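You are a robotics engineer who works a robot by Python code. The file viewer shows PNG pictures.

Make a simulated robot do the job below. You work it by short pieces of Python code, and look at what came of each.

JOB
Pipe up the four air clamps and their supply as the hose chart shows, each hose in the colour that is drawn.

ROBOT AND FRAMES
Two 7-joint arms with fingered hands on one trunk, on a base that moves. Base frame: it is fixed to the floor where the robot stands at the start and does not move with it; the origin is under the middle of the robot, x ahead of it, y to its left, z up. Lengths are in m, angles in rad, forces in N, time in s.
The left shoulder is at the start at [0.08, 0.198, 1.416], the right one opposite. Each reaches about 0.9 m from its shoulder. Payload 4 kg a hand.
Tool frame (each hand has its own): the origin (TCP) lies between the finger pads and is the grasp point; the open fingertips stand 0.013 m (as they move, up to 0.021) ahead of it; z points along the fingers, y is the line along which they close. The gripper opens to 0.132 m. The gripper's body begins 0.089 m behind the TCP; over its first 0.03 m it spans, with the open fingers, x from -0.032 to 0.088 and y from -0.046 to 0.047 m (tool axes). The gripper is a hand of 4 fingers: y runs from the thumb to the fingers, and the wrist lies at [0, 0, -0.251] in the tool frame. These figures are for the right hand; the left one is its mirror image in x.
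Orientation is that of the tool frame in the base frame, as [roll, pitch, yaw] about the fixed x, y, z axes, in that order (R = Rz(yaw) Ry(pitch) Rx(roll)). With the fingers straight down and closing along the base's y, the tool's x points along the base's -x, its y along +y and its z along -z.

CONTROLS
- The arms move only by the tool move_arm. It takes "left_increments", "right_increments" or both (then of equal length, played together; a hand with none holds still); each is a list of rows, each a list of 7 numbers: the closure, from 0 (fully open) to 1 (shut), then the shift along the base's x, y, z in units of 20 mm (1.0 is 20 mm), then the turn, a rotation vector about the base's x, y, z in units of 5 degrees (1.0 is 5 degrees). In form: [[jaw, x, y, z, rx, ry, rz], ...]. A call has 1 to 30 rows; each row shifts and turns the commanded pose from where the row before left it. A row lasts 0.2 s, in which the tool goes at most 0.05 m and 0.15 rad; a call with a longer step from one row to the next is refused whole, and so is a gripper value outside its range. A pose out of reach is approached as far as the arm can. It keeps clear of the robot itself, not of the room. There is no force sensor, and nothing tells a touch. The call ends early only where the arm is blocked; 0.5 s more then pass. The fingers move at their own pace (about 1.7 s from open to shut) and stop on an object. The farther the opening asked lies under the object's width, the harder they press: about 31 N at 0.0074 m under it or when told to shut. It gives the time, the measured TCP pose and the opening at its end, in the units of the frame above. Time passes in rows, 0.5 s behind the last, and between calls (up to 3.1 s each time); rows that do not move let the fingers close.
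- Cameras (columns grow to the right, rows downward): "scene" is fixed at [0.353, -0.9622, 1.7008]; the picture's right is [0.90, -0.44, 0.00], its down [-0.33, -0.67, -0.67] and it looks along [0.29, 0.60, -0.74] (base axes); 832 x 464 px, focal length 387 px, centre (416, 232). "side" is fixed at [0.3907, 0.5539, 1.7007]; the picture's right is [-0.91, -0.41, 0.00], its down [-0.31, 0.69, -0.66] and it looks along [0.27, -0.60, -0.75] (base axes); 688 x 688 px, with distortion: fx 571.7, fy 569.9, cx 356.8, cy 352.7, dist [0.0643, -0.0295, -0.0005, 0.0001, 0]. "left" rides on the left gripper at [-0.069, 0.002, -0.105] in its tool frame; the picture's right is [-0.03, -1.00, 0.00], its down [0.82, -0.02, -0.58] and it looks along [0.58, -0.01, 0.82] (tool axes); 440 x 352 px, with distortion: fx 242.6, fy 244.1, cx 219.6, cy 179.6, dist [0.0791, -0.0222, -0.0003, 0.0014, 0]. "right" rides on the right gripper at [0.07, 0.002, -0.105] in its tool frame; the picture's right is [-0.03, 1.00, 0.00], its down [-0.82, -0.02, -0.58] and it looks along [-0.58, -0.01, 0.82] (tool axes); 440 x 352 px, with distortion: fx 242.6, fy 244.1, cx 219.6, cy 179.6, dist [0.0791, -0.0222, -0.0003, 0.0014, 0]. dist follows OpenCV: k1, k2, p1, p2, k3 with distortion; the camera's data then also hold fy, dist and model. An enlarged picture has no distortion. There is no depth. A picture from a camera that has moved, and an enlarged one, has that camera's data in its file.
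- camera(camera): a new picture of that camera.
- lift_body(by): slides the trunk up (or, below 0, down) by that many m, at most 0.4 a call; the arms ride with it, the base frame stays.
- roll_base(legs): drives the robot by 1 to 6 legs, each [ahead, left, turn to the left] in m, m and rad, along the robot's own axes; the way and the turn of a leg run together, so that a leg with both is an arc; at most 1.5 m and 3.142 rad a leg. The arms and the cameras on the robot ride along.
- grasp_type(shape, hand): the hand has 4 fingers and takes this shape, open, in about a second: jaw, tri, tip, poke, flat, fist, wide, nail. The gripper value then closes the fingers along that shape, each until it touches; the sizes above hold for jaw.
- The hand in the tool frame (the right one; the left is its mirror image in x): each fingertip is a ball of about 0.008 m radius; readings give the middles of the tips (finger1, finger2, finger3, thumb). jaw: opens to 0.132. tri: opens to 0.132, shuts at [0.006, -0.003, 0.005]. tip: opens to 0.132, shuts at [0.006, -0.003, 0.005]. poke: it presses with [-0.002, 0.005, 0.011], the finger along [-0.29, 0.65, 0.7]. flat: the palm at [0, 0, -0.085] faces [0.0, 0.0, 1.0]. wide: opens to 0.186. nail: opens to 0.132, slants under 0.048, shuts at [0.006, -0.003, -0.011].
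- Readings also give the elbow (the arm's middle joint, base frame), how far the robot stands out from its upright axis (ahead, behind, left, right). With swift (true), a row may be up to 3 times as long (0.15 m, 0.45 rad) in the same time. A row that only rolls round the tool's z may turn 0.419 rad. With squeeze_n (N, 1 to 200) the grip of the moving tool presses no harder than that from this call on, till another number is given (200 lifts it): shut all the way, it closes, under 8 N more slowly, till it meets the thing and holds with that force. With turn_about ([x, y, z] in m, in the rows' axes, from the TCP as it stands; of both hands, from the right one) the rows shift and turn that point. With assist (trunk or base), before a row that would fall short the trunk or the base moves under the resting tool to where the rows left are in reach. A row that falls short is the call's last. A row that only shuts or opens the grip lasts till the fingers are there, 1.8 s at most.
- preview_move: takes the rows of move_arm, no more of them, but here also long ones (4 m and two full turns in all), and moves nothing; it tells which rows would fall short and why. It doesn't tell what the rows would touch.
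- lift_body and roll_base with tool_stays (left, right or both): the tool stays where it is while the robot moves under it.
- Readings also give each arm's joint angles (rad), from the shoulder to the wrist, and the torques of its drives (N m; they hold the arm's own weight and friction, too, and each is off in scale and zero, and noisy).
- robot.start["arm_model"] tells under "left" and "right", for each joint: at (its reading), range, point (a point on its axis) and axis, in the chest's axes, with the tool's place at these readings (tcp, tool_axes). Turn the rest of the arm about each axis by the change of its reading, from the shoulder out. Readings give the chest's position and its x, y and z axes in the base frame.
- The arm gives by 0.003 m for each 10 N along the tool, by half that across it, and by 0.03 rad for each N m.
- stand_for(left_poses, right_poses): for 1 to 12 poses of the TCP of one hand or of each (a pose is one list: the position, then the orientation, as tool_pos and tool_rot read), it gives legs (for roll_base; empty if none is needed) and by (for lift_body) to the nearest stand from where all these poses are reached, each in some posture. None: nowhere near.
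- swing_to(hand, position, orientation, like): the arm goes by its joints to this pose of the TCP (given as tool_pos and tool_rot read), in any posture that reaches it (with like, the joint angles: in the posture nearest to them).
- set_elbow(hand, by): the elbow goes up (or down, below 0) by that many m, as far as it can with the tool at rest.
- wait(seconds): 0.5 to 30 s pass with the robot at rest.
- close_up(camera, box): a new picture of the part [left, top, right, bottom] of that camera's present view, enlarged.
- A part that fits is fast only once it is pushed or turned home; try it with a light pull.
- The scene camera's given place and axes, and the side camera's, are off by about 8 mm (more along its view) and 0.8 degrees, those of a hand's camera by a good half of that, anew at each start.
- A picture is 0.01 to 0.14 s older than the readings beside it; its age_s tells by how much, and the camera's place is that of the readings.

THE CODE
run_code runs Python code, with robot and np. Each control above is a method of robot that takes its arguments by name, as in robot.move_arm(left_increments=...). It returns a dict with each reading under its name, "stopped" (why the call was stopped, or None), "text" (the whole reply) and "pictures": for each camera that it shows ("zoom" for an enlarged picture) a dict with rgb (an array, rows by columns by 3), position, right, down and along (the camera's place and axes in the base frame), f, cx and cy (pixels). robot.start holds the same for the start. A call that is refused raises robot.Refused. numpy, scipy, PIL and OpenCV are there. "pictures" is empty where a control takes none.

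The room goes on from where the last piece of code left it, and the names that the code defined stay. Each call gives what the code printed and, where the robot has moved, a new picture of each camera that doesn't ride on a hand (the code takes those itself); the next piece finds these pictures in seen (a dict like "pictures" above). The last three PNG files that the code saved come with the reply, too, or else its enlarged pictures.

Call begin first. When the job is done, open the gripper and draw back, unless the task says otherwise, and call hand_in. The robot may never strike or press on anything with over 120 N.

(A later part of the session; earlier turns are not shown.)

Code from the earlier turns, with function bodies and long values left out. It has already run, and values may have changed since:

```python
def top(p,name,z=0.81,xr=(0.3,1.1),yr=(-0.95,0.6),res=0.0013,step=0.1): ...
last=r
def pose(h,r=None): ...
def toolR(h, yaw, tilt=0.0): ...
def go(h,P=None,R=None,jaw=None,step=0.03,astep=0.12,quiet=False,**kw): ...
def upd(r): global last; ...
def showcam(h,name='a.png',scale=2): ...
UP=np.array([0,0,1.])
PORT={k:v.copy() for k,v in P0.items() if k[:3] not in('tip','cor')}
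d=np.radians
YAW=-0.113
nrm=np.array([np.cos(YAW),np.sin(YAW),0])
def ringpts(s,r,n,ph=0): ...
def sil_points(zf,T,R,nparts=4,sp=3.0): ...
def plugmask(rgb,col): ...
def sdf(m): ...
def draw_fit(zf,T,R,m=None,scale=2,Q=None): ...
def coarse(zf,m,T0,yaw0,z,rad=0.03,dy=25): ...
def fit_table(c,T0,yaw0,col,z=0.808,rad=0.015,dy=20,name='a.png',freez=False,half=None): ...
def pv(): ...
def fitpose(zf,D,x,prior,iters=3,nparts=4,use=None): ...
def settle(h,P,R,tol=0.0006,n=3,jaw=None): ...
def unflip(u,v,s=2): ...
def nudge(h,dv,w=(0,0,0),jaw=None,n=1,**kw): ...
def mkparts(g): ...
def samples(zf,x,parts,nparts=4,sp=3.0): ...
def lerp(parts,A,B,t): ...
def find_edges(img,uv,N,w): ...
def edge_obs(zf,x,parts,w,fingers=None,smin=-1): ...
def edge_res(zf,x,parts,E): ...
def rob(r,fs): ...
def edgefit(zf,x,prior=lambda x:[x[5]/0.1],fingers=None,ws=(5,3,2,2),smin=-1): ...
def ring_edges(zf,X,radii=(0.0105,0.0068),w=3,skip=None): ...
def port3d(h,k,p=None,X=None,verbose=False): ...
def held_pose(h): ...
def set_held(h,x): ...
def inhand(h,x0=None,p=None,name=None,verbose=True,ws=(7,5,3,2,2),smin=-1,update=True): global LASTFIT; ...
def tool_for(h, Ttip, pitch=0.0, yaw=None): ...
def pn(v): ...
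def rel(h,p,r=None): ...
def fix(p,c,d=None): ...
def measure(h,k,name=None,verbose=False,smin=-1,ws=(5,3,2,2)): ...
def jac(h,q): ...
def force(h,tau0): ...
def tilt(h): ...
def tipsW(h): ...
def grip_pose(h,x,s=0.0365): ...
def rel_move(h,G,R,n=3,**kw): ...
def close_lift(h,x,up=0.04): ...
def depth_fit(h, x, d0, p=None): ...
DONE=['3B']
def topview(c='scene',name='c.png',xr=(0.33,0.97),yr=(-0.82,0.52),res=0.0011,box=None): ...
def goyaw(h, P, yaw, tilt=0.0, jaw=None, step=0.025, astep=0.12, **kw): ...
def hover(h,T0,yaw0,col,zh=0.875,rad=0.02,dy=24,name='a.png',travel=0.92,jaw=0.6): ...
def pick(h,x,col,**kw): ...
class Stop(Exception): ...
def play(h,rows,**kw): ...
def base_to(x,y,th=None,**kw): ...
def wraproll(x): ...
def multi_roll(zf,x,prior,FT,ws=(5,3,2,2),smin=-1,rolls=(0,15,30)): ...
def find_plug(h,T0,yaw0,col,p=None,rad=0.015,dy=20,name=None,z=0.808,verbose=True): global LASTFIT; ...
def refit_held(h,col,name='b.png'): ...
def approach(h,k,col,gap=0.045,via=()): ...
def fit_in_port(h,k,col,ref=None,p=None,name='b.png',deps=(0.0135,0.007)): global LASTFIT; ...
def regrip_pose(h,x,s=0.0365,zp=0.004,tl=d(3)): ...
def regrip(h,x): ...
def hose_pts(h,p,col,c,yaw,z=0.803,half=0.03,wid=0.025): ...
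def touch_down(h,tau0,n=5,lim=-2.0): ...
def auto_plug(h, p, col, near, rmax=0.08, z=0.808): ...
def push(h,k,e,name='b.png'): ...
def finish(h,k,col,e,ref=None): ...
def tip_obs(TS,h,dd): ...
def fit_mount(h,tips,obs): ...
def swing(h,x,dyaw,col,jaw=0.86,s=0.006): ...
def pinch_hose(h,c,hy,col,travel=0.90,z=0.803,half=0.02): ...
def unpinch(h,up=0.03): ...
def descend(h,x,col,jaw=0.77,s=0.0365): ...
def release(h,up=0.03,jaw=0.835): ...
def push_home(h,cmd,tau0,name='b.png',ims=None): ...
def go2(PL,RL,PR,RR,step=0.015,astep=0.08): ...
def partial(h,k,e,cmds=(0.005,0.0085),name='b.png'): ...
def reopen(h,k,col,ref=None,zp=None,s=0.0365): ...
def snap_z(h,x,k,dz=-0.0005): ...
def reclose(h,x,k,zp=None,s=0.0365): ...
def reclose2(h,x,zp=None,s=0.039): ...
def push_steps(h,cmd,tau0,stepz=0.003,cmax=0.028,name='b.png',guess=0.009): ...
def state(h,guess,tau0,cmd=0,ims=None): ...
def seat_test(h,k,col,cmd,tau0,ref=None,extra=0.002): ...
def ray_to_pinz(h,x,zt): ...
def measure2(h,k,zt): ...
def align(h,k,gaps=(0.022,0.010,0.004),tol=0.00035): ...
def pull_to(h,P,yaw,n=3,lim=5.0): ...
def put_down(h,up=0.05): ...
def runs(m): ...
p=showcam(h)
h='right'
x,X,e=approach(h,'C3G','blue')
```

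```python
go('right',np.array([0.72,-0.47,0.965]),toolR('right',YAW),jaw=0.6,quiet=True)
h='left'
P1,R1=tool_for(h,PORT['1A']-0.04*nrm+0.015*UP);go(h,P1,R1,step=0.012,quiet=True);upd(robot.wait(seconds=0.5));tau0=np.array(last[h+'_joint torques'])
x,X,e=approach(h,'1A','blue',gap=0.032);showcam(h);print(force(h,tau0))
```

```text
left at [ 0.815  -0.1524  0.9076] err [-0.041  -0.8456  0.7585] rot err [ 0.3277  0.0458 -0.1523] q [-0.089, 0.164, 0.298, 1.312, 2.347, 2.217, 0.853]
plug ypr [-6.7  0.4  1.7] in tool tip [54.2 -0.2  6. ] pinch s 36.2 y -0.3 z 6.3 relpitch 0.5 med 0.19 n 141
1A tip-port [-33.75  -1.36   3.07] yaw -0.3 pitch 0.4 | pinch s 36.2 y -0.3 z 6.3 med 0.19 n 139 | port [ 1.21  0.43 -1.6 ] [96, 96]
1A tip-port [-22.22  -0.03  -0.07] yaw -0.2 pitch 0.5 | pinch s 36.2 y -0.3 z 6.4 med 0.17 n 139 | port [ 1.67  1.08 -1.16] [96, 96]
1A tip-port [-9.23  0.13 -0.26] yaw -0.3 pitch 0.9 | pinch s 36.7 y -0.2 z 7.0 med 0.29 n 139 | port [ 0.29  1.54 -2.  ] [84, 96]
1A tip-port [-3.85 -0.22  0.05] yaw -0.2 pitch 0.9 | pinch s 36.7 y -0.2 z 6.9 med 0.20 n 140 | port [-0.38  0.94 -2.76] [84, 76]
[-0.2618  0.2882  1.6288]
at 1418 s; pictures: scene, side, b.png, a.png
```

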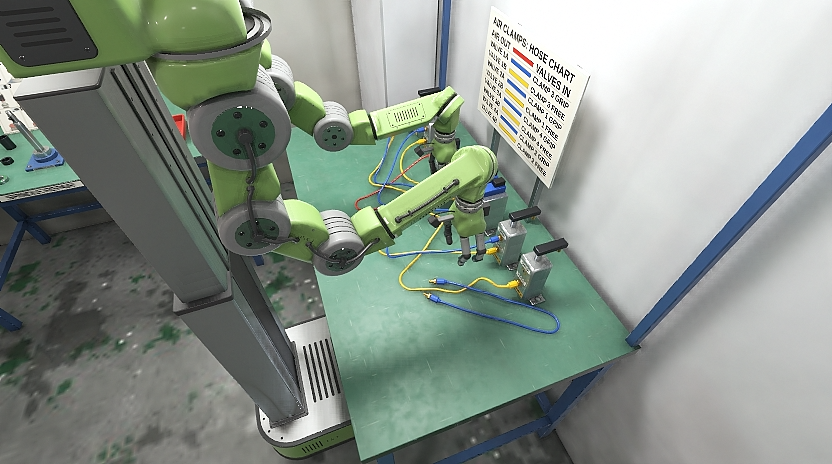

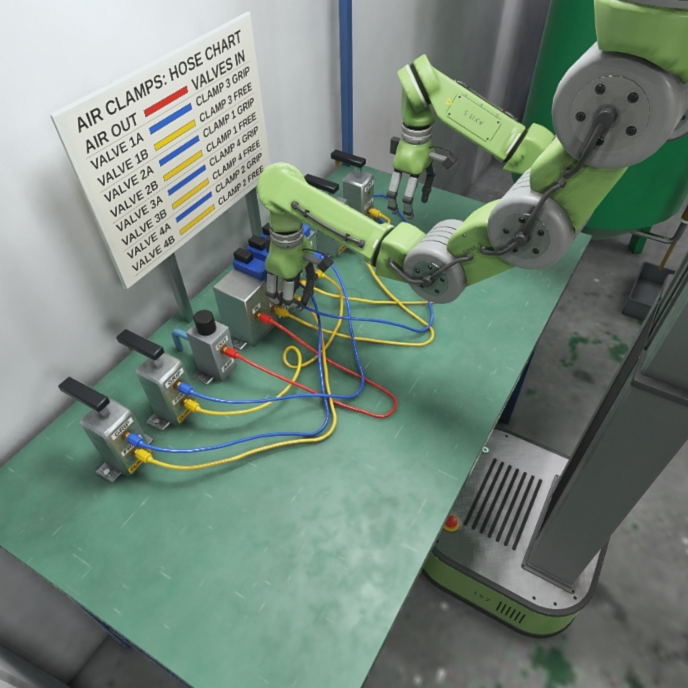

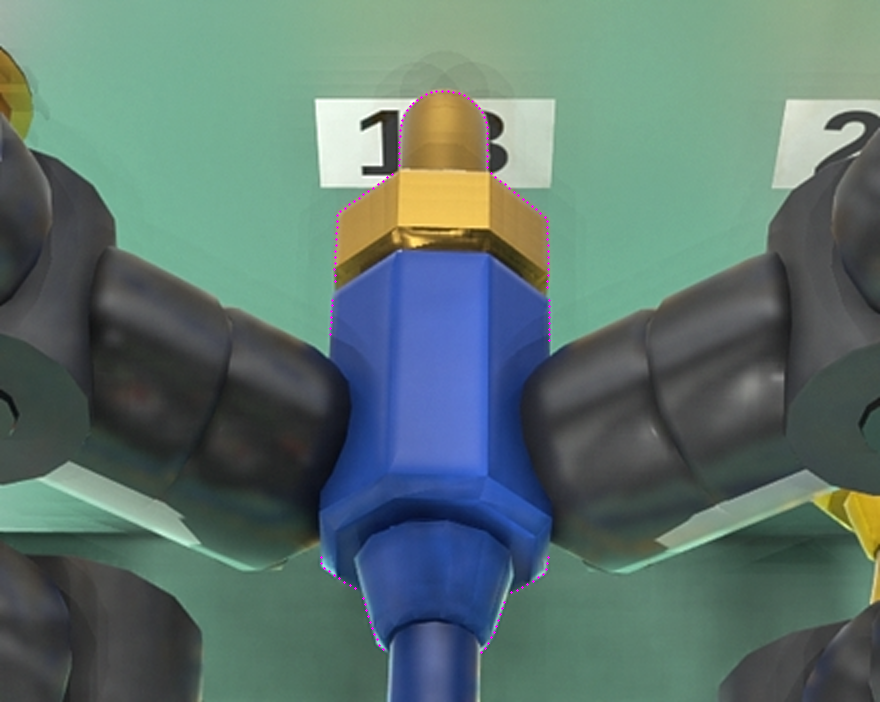

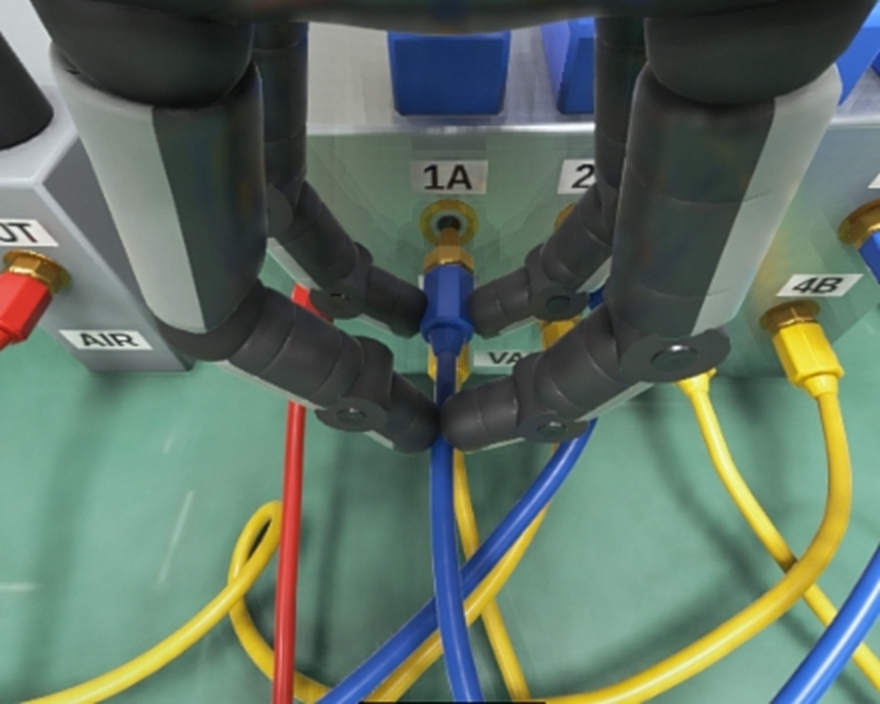

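```python
finish(h,'1A','blue',e,ref=None);print(DONE)
```

```text
cmd 5.0 depth 2.67 (sc 0.30) F [ 5.2 -0.5 -2.4] yaw -0.4 pitch 0.2 pinch s 36.5 z 6.4 med 0.20 n 104 
  cmd 16.5 depth 7.85 (sc 0.30) F [20.6 -1.3 -6.7] yaw 0.2 pitch 1.7 pinch s 35.8 z 6.1 med 0.25 n 104 
  cmd 19.5 depth 8.77 (sc 0.30) F [27.2 -1.8 -9.1] yaw 0.5 pitch 2.7 pinch s 35.5 z 6.2 med 0.18 n 104 
  cmd 22.5 depth 12.88 (sc 0.30) F [25.2 -3.2 -8.7] yaw 0.7 pitch 0.9 pinch s 35.3 z 5.8 med 0.20 n 101 
  cmd 10.7 depth 13.21 (sc 0.30) F [-7.9 -0.6  2.5] yaw 0.0 pitch -0.2 pinch s 36.5 z 6.5 med 0.19 n 99 
1A in port [13.42  0.83 -0.84] yaw -0.0 pitch 3.1 roll 46.1 depth 13.56 sc 0.30 med 0.12 n 130
['3B', 'C4F', '1B', 'C3F', '4B', 'C2F', 'IN', 'OUT', 'C1F', '2B', 'C1G', '2A', 'C2G', '4A', 'C3G', '1A']
at 1432 s; pictures: scene, side, b.png, c.png, a.png
```

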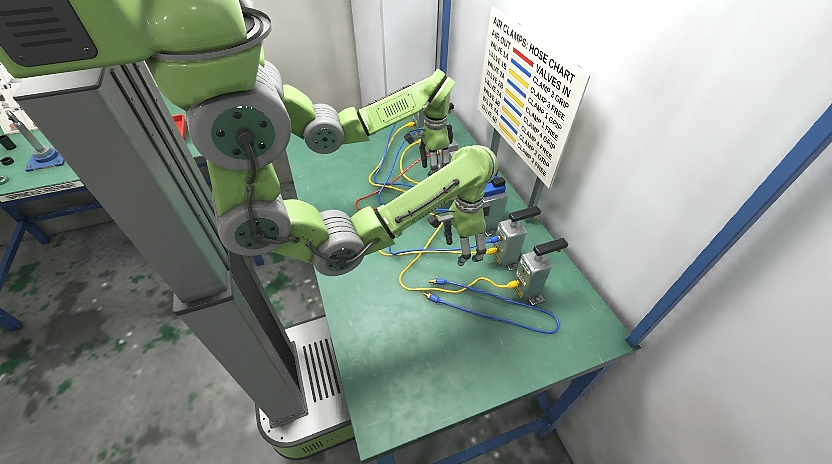

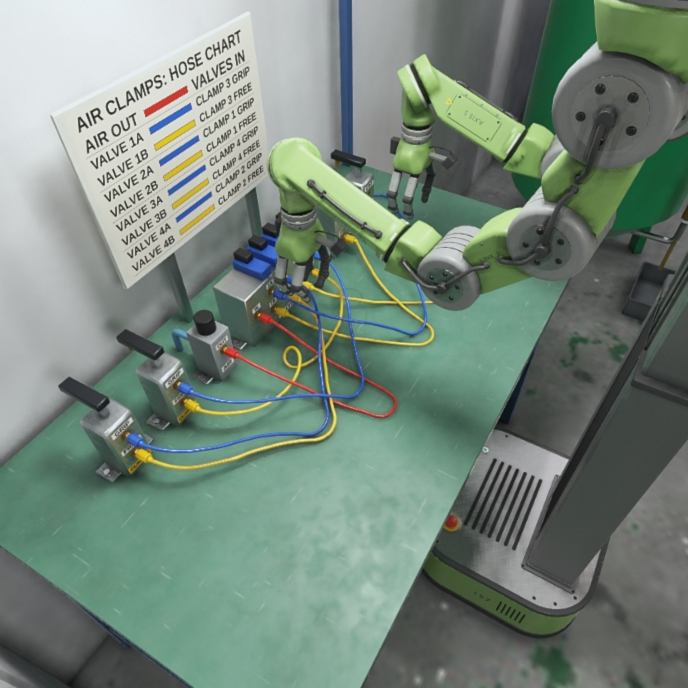

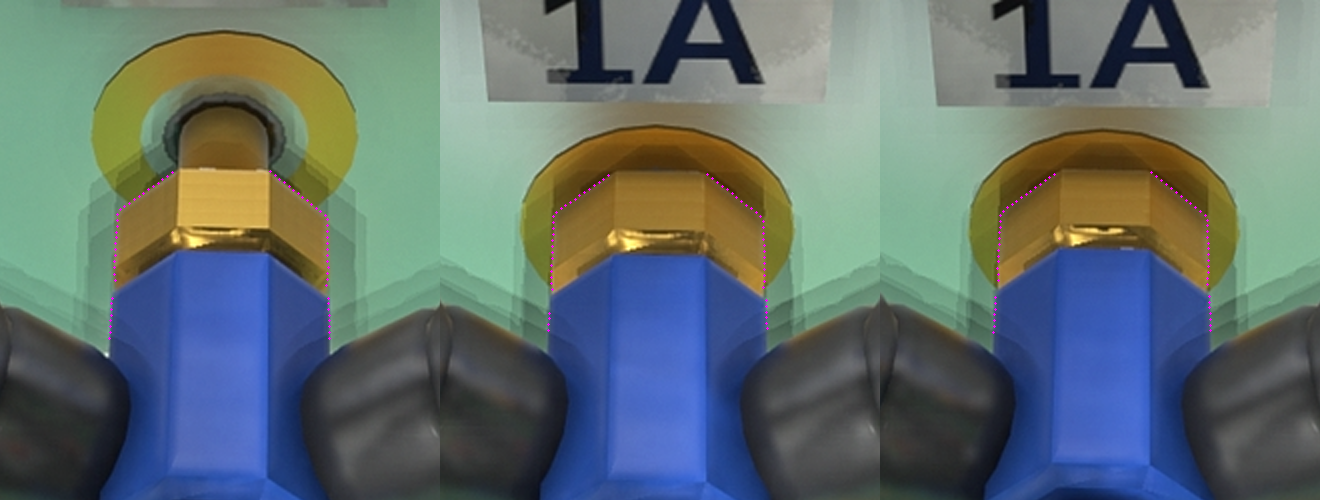

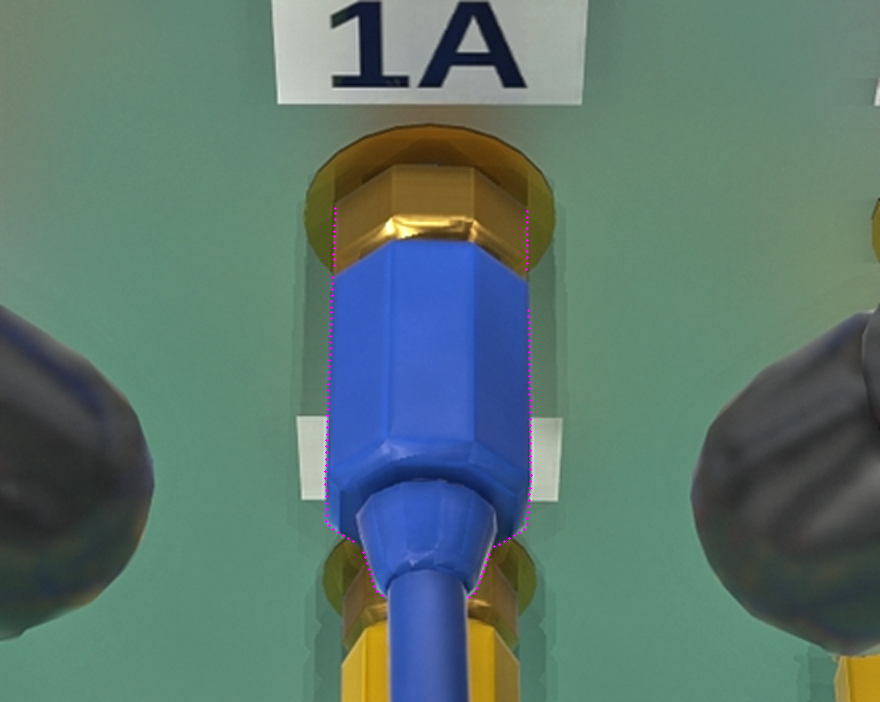

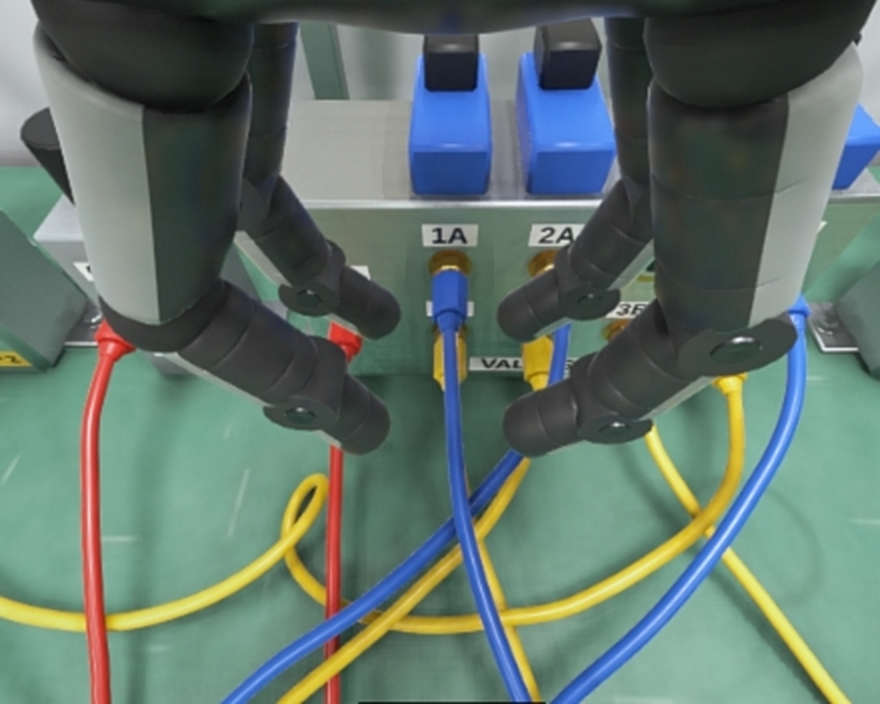

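```python
go('left',np.array([0.78,-0.14,0.965]),toolR('left',YAW),jaw=0.6,quiet=True)
go('left',np.array([0.72,-0.02,0.965]),toolR('left',YAW),jaw=0.6,quiet=True)
base_to(0.17,-0.26)
h='right'
goyaw(h,np.array([0.70,-0.48,0.95]),d(145),quiet=True)
go(h,np.array([0.695,-0.48,0.90]),toolR(h,d(145)),step=0.015,quiet=True);upd(robot.wait(seconds=0.5))
p=showcam(h)
top(fix(p,h),'b.png',z=0.807,xr=(0.56,0.78),yr=(-0.56,-0.34),res=0.00025,step=0.02)
```

```text
base [0.1709, -0.2599, -0.1] L [0.6084, -0.0173, 0.9658] R [0.609, -0.4676, 0.9677]
Traceback (most recent call last):
  File "code182", line 5, in <module>
    goyaw(h,np.array([0.70,-0.48,0.95]),d(145),quiet=True)
    ~~~~~^^^^^^^^^^^^^^^^^^^^^^^^^^^^^^^^^^^^^^^^^^^^^^^^^
  File "code53", line 21, in goyaw
    go(h,(Pt+P)/2,toolR(h,(y0+y1)/2,tilt),jaw,step,astep,quiet=True,**kw)
    ~~^^^^^^^^^^^^^^^^^^^^^^^^^^^^^^^^^^^^^^^^^^^^^^^^^^^^^^^^^^^^^^^^^^^
TypeError: go() got multiple values for keyword argument 'quiet'
at 1436 s; pictures: scene, side
```

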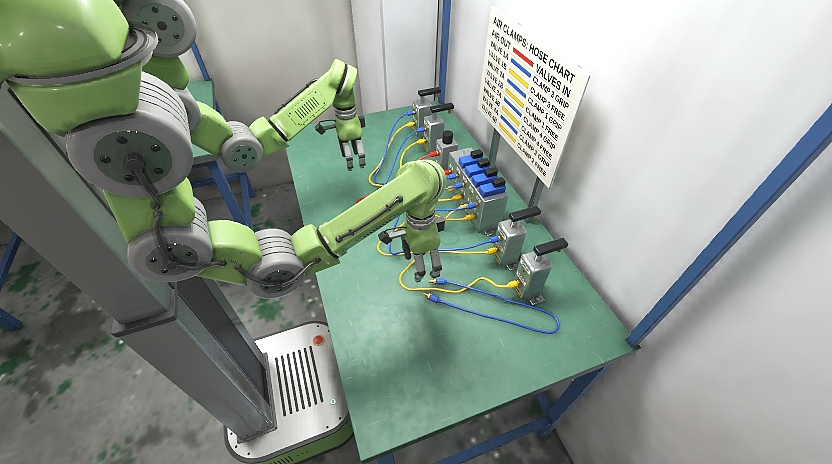

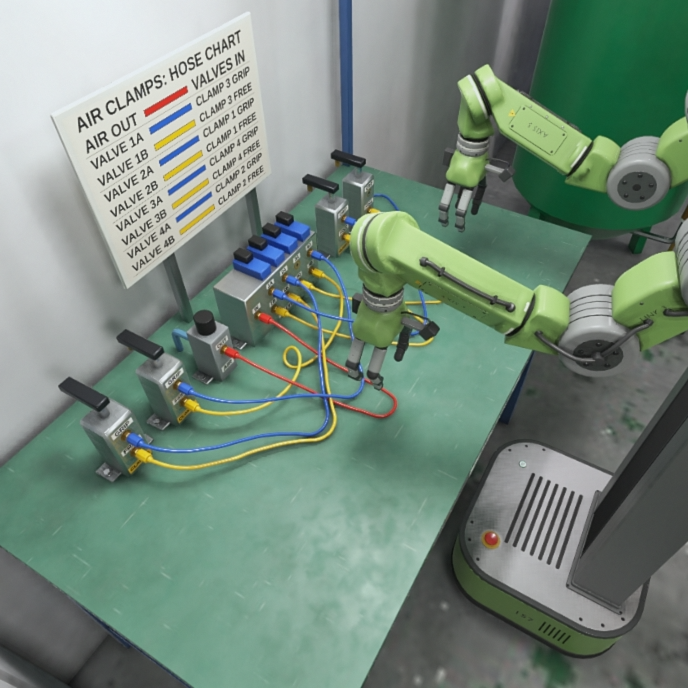

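```python
goyaw(h,np.array([0.69,-0.48,0.95]),d(145))
go(h,np.array([0.69,-0.48,0.90]),toolR(h,d(145)),step=0.015,quiet=True);upd(robot.wait(seconds=0.5))
p=showcam(h)
top(fix(p,h),'b.png',z=0.807,xr=(0.56,0.78),yr=(-0.56,-0.34),res=0.00025,step=0.02)
```

```text
right at [ 0.6876 -0.4793  0.9491] err [-2.4  0.7 -0.9] rot err [ 0.5258  0.1906 -0.2382] q [-0.056, -0.012, 0.869, 0.895, 2.381, 2.187, -1.765]
at 1444 s; pictures: scene, side, a.png, b.png
```

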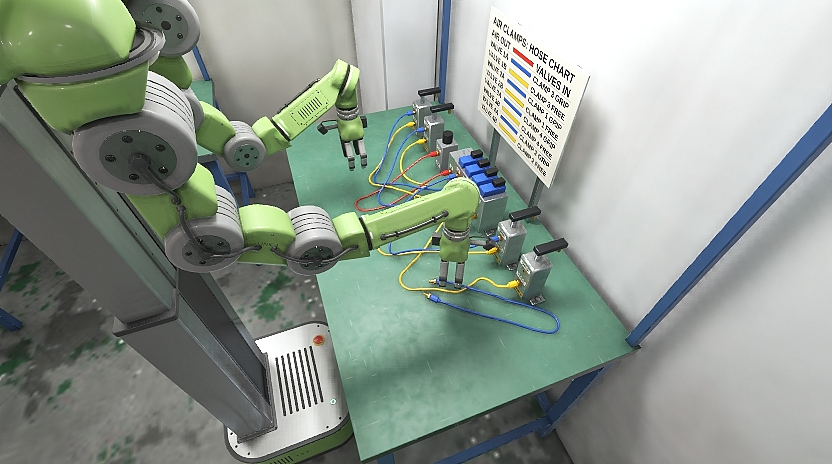

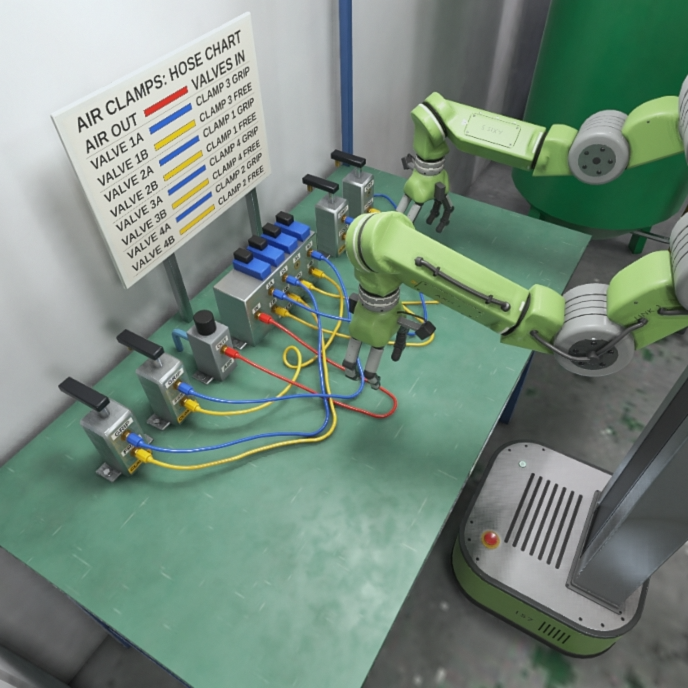

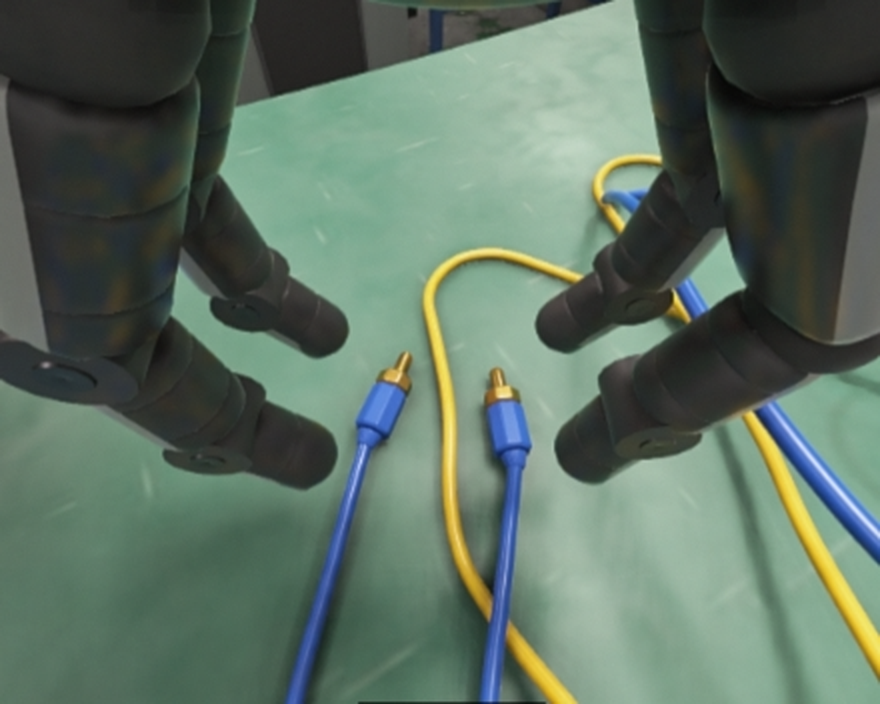

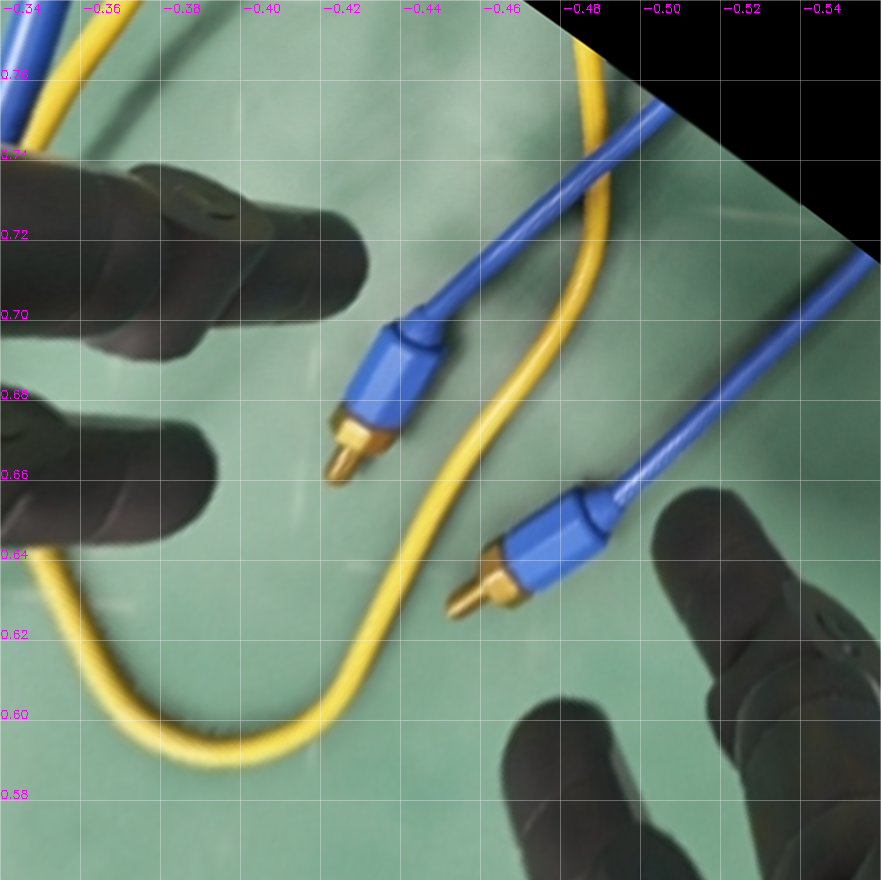

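```python
x=hover(h,(0.626,-0.451),d(126),'blue',travel=0.90,rad=0.008,dy=10,name='c.png')
assert LASTFIT['med']<0.3
x=descend(h,x,'blue',jaw=0.83);showcam(h)
```

```text
right at [ 0.6611 -0.4996  0.8994] err [-0.1671 -0.059  -0.6   ] rot err [-0.0749  0.2001  0.1421] q [-0.01, -0.068, 0.754, 0.986, 2.447, 2.058, -1.41]
plug tip [ 0.6263 -0.4538  0.8066] ypr [124.1  -1.2   0.2] med 0.08 n 210
plug tip [ 0.6274 -0.4532  0.807 ] ypr [124.1  -1.   -0.1] med 0.08 n 199
touch [-0.1  0.6 -1.4] [ 0.6591 -0.4981  0.8134]
plug ypr [124.   -0.9   0. ] in tool tip [-55.3   0.2   7.2] pinch s 37.3 y 0.4 z 6.8 relpitch -0.7 med 0.09 n 209
at 1452 s; pictures: scene, side, c.png, b.png, a.png
```

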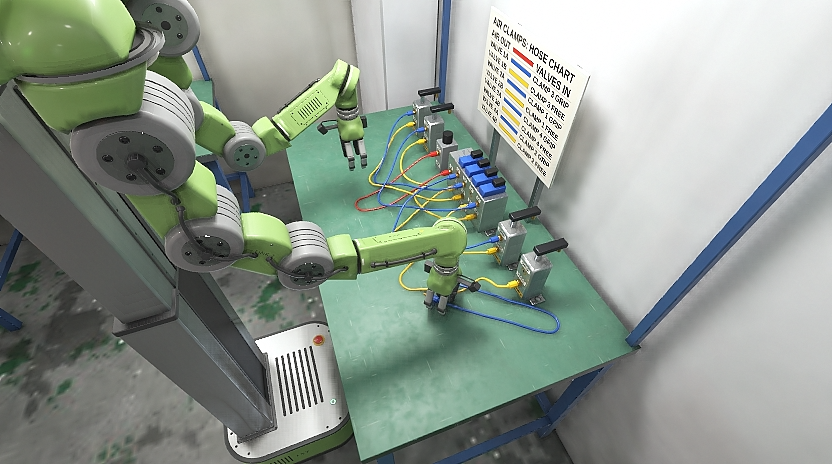

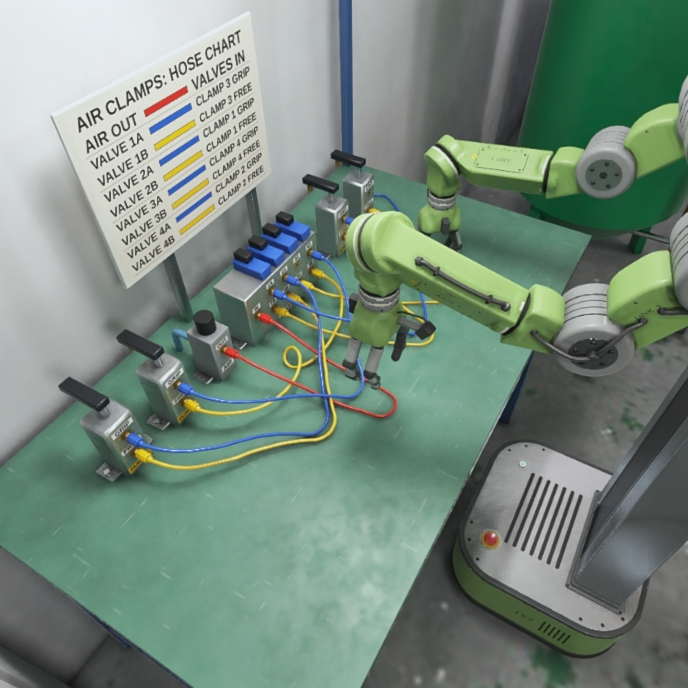

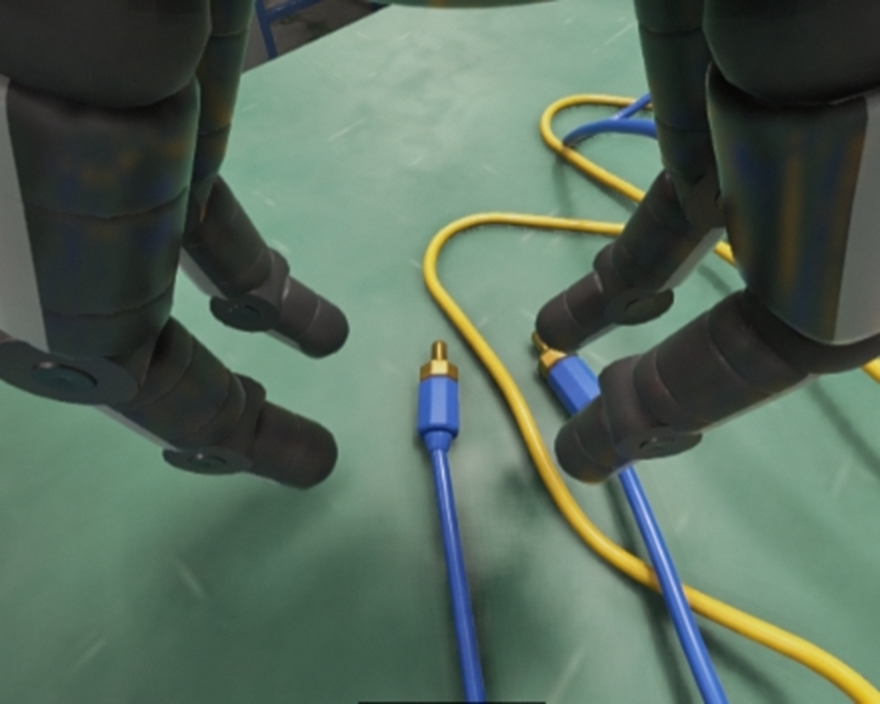

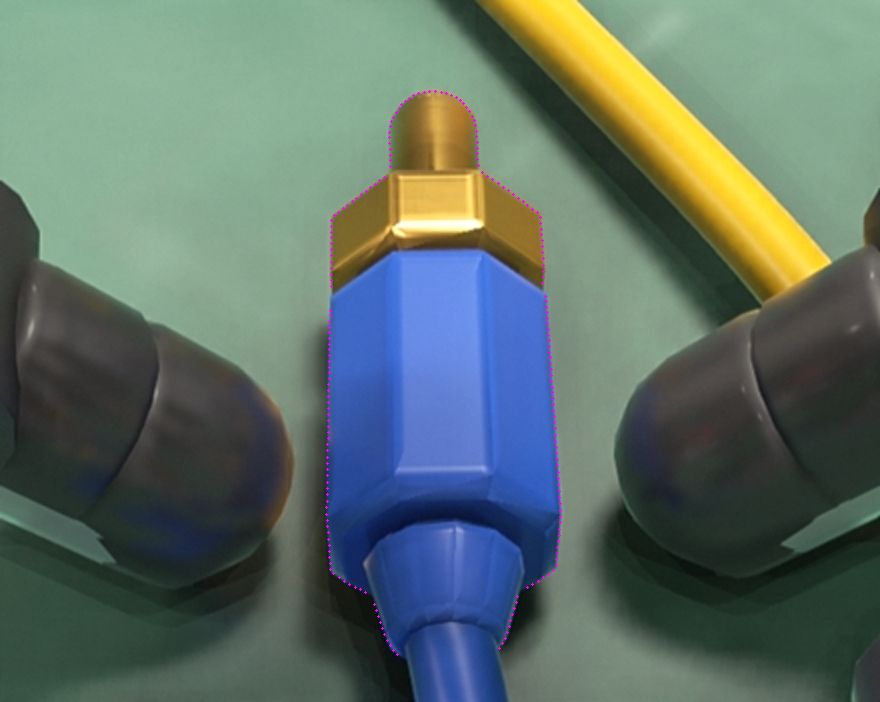

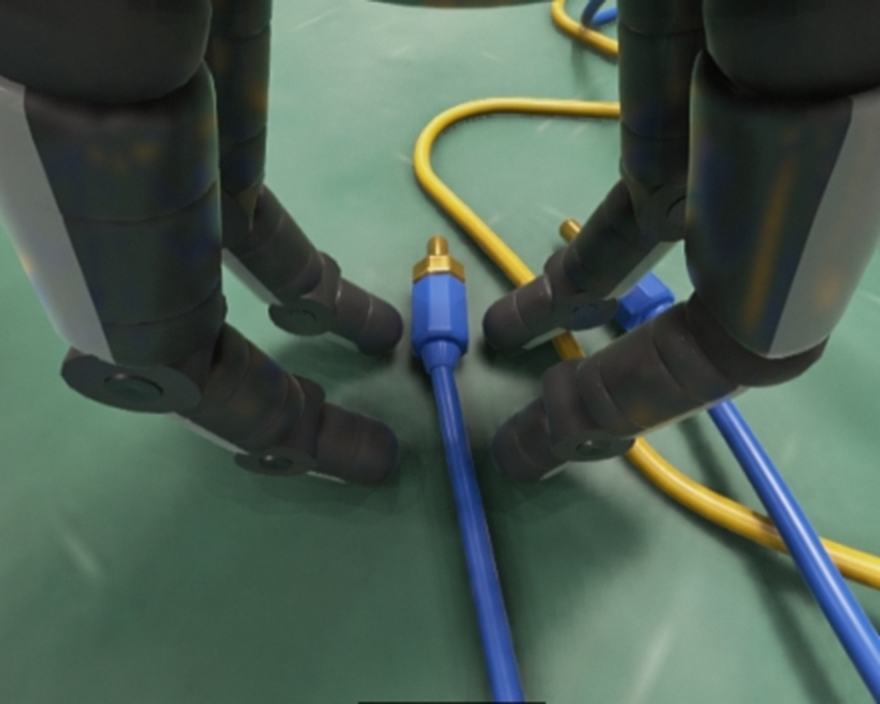

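```python
close_lift(h,x)
refit_held(h,'blue')
print(pose(h)[0])
```

```text
tips [[0.0171, 0.0063, 0.0022], [-0.0174, 0.0117, 0.0026], [-0.0176, -0.0128, 0.0033], [0.0192, -0.0077, 0.0033]]
plug ypr [124.9  -2.4  -0.3] in tool tip [-55.   -0.3   6.3] pinch s 37.0 y -0.6 z 4.8 relpitch -2.3 med 0.14 n 131
[ 0.659  -0.4988  0.8538]
at 1456 s; pictures: scene, side, b.png
```

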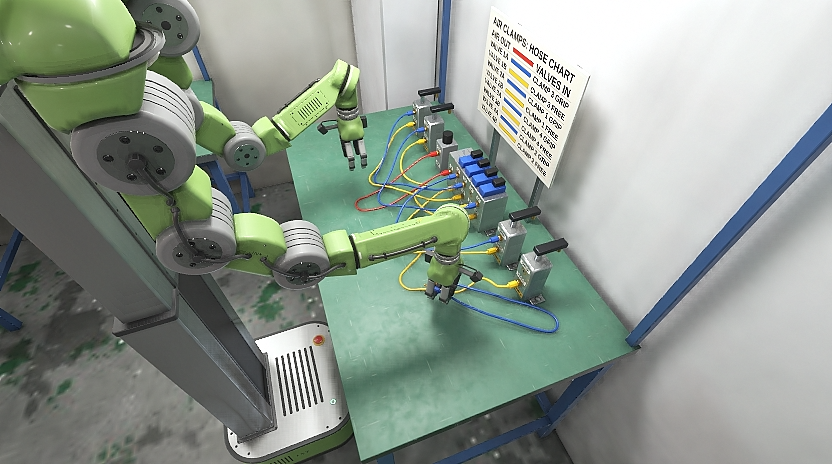

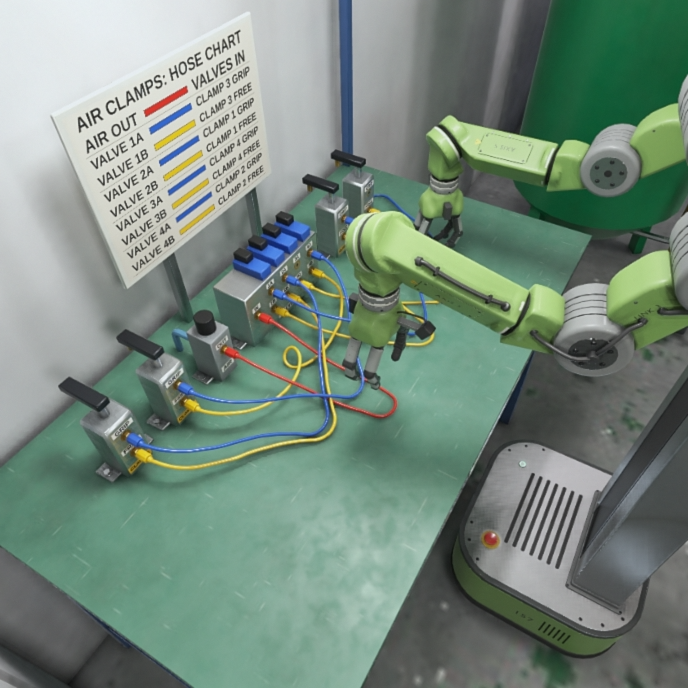

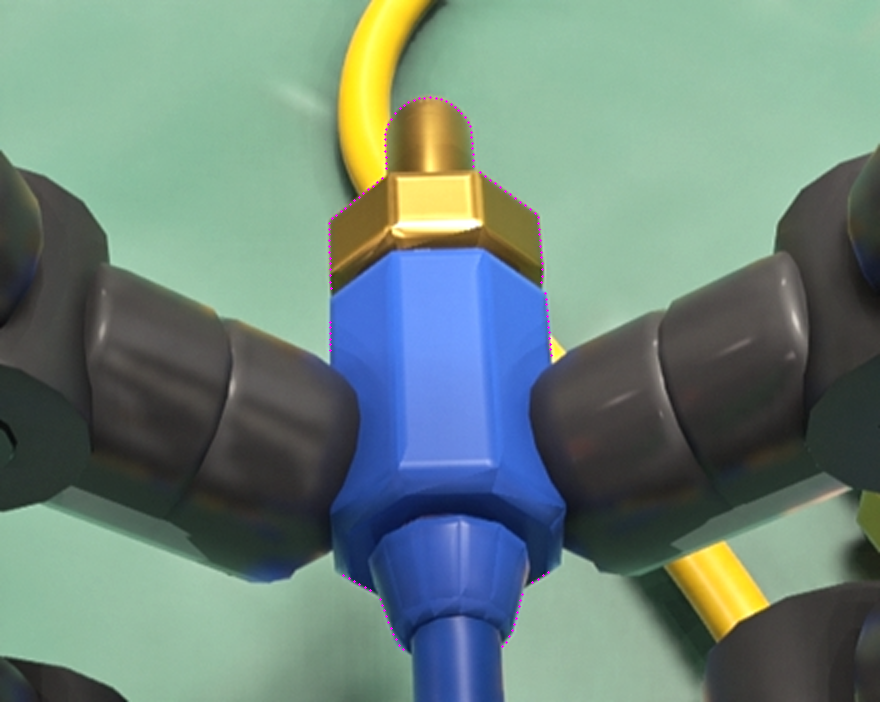

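```python
base_to(0.14,-0.30,tool_stays='right')
TAU=[np.array(last[h+'_joint torques'])]
C=np.array([0.895,-0.675])
for ang,yw,z in [(153,138,0.865),(163,152,0.86),(173,166,0.85),(182,180,0.84)]:
    P=np.r_[C+0.298*np.array([np.cos(d(ang)),np.sin(d(ang))]),z]
    goyaw(h,P,d(yw),step=0.015,astep=0.08)
    print(np.round(pose(h)[0],3), np.round(last[h+'_joints'],2) if h+'_joints' in last else '')
```

```text
base [0.1377, -0.2962, -0.097] L [0.5766, -0.0616, 0.9645] R [0.6579, -0.498, 0.8553]
right at [ 0.6304 -0.5387  0.8653] err [0.9199 1.0108 0.3   ] rot err [ 0.0294 -0.1037 -0.1124] q [-0.019, -0.019, 0.661, 0.935, 2.524, 1.916, -1.534]
[ 0.63  -0.539  0.865] 
right at [ 0.6094 -0.588   0.8616] err [-0.6212 -0.1268  1.6   ] rot err [ 0.024   0.1171 -0.1322] q [0.101, -0.082, 0.707, 0.941, 2.527, 1.906, -1.892]
[ 0.609 -0.588  0.862] 
right at [ 0.6009 -0.6388  0.8481] err [ 1.6788 -0.1171 -1.9   ] rot err [ 0.0746  0.1585 -0.0375] q [0.225, -0.054, 0.695, 0.881, 2.56, 1.843, -2.232]
[ 0.601 -0.639  0.848] 
right at [ 0.5958 -0.6848  0.8417] err [-1.3815  0.6001  1.7   ] rot err [ 0.1511 -0.5149  0.5736] q [0.332, 0.005, 0.67, 0.81, 2.594, 1.777, -2.56]
[ 0.596 -0.685  0.842]
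at 1464 s; pictures: scene, side
```

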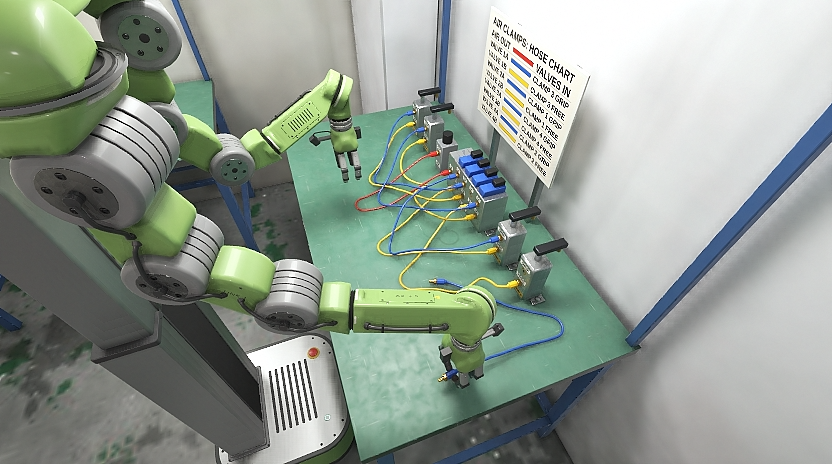

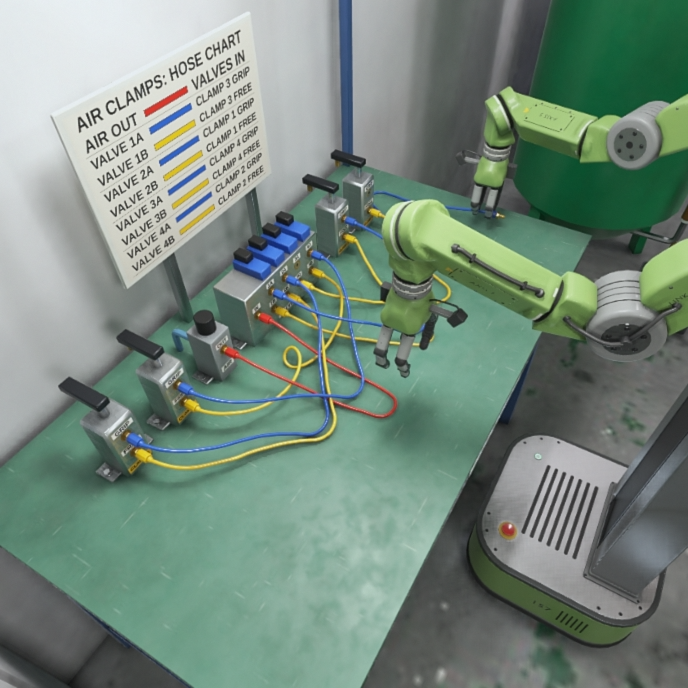

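```python
xR=put_down(h)
print(xR)
topview('scene','t.png',(0.40,1.0),(-0.80,-0.2),0.001,(350,215,600,430))
```

```text
F [-0.0261  0.0666 -0.1173]
[ 0.5425 -0.6852  0.8089 -3.1286 -0.0476 -0.0055]
at 1470 s; pictures: scene, side, t.png
```

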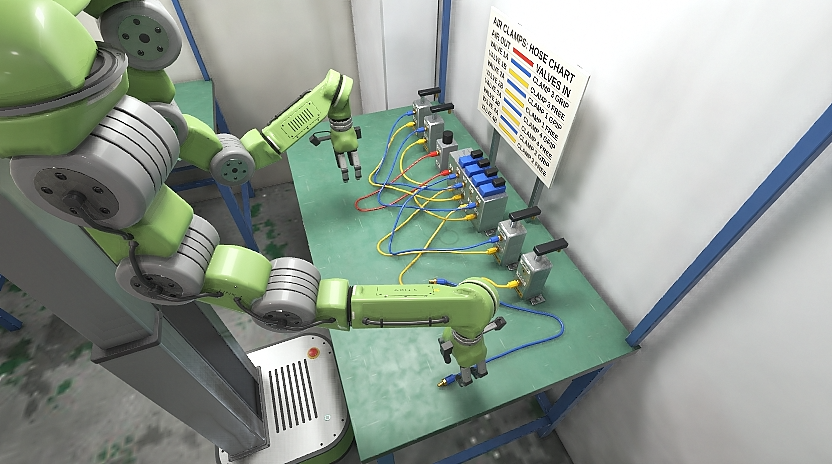

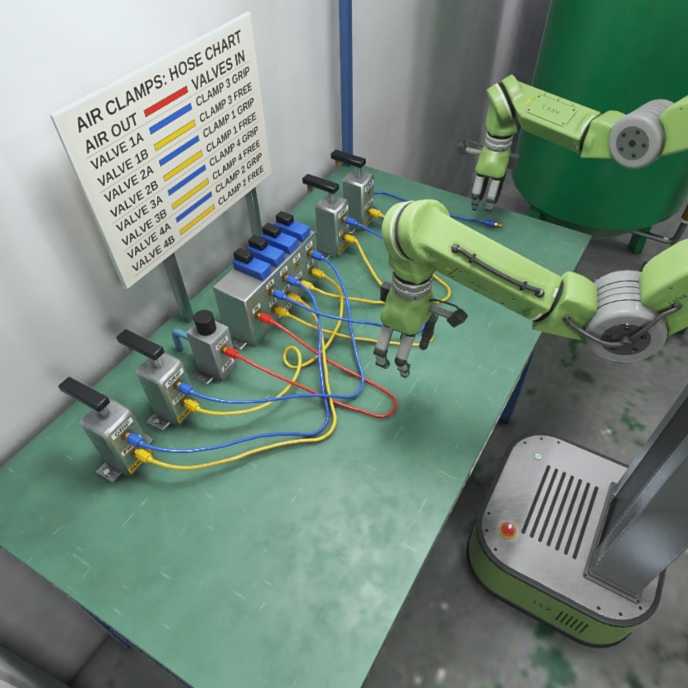

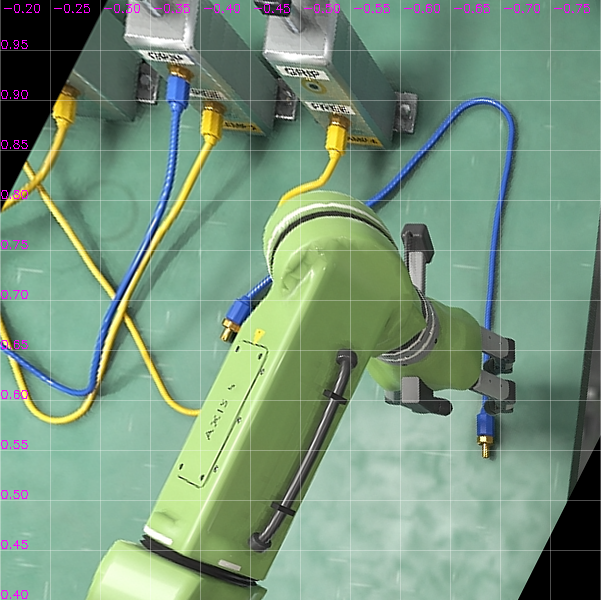

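```python
base_to(0.19,-0.27,tool_stays='right')
x=hover(h,(0.659,-0.422),d(151),'blue',travel=0.91,name='a.png')
print(x, np.degrees(x[3:]), LASTFIT['med'])
showcam(h,'c.png')
```

```text
base [0.1894, -0.2742, -0.098] L [0.6285, -0.0356, 0.9644] R [0.5972, -0.6866, 0.8655]
right at [ 0.7122 -0.4496  0.9103] err [0.7228 1.4886 0.3   ] rot err [0.0144 0.4506 0.0091] q [-0.159, 0.077, 0.691, 0.897, 2.452, 2.056, -1.695]
plug tip [ 0.6594 -0.4247  0.8069] ypr [150.6  -1.4  45. ] med 0.07 n 211
[ 0.6594 -0.4247  0.8069  2.6291 -0.0247  0.7854] [150.6346  -1.4179  44.9983] 0.0722117920764774
at 1477 s; pictures: scene, side, a.png, b.png, c.png
```

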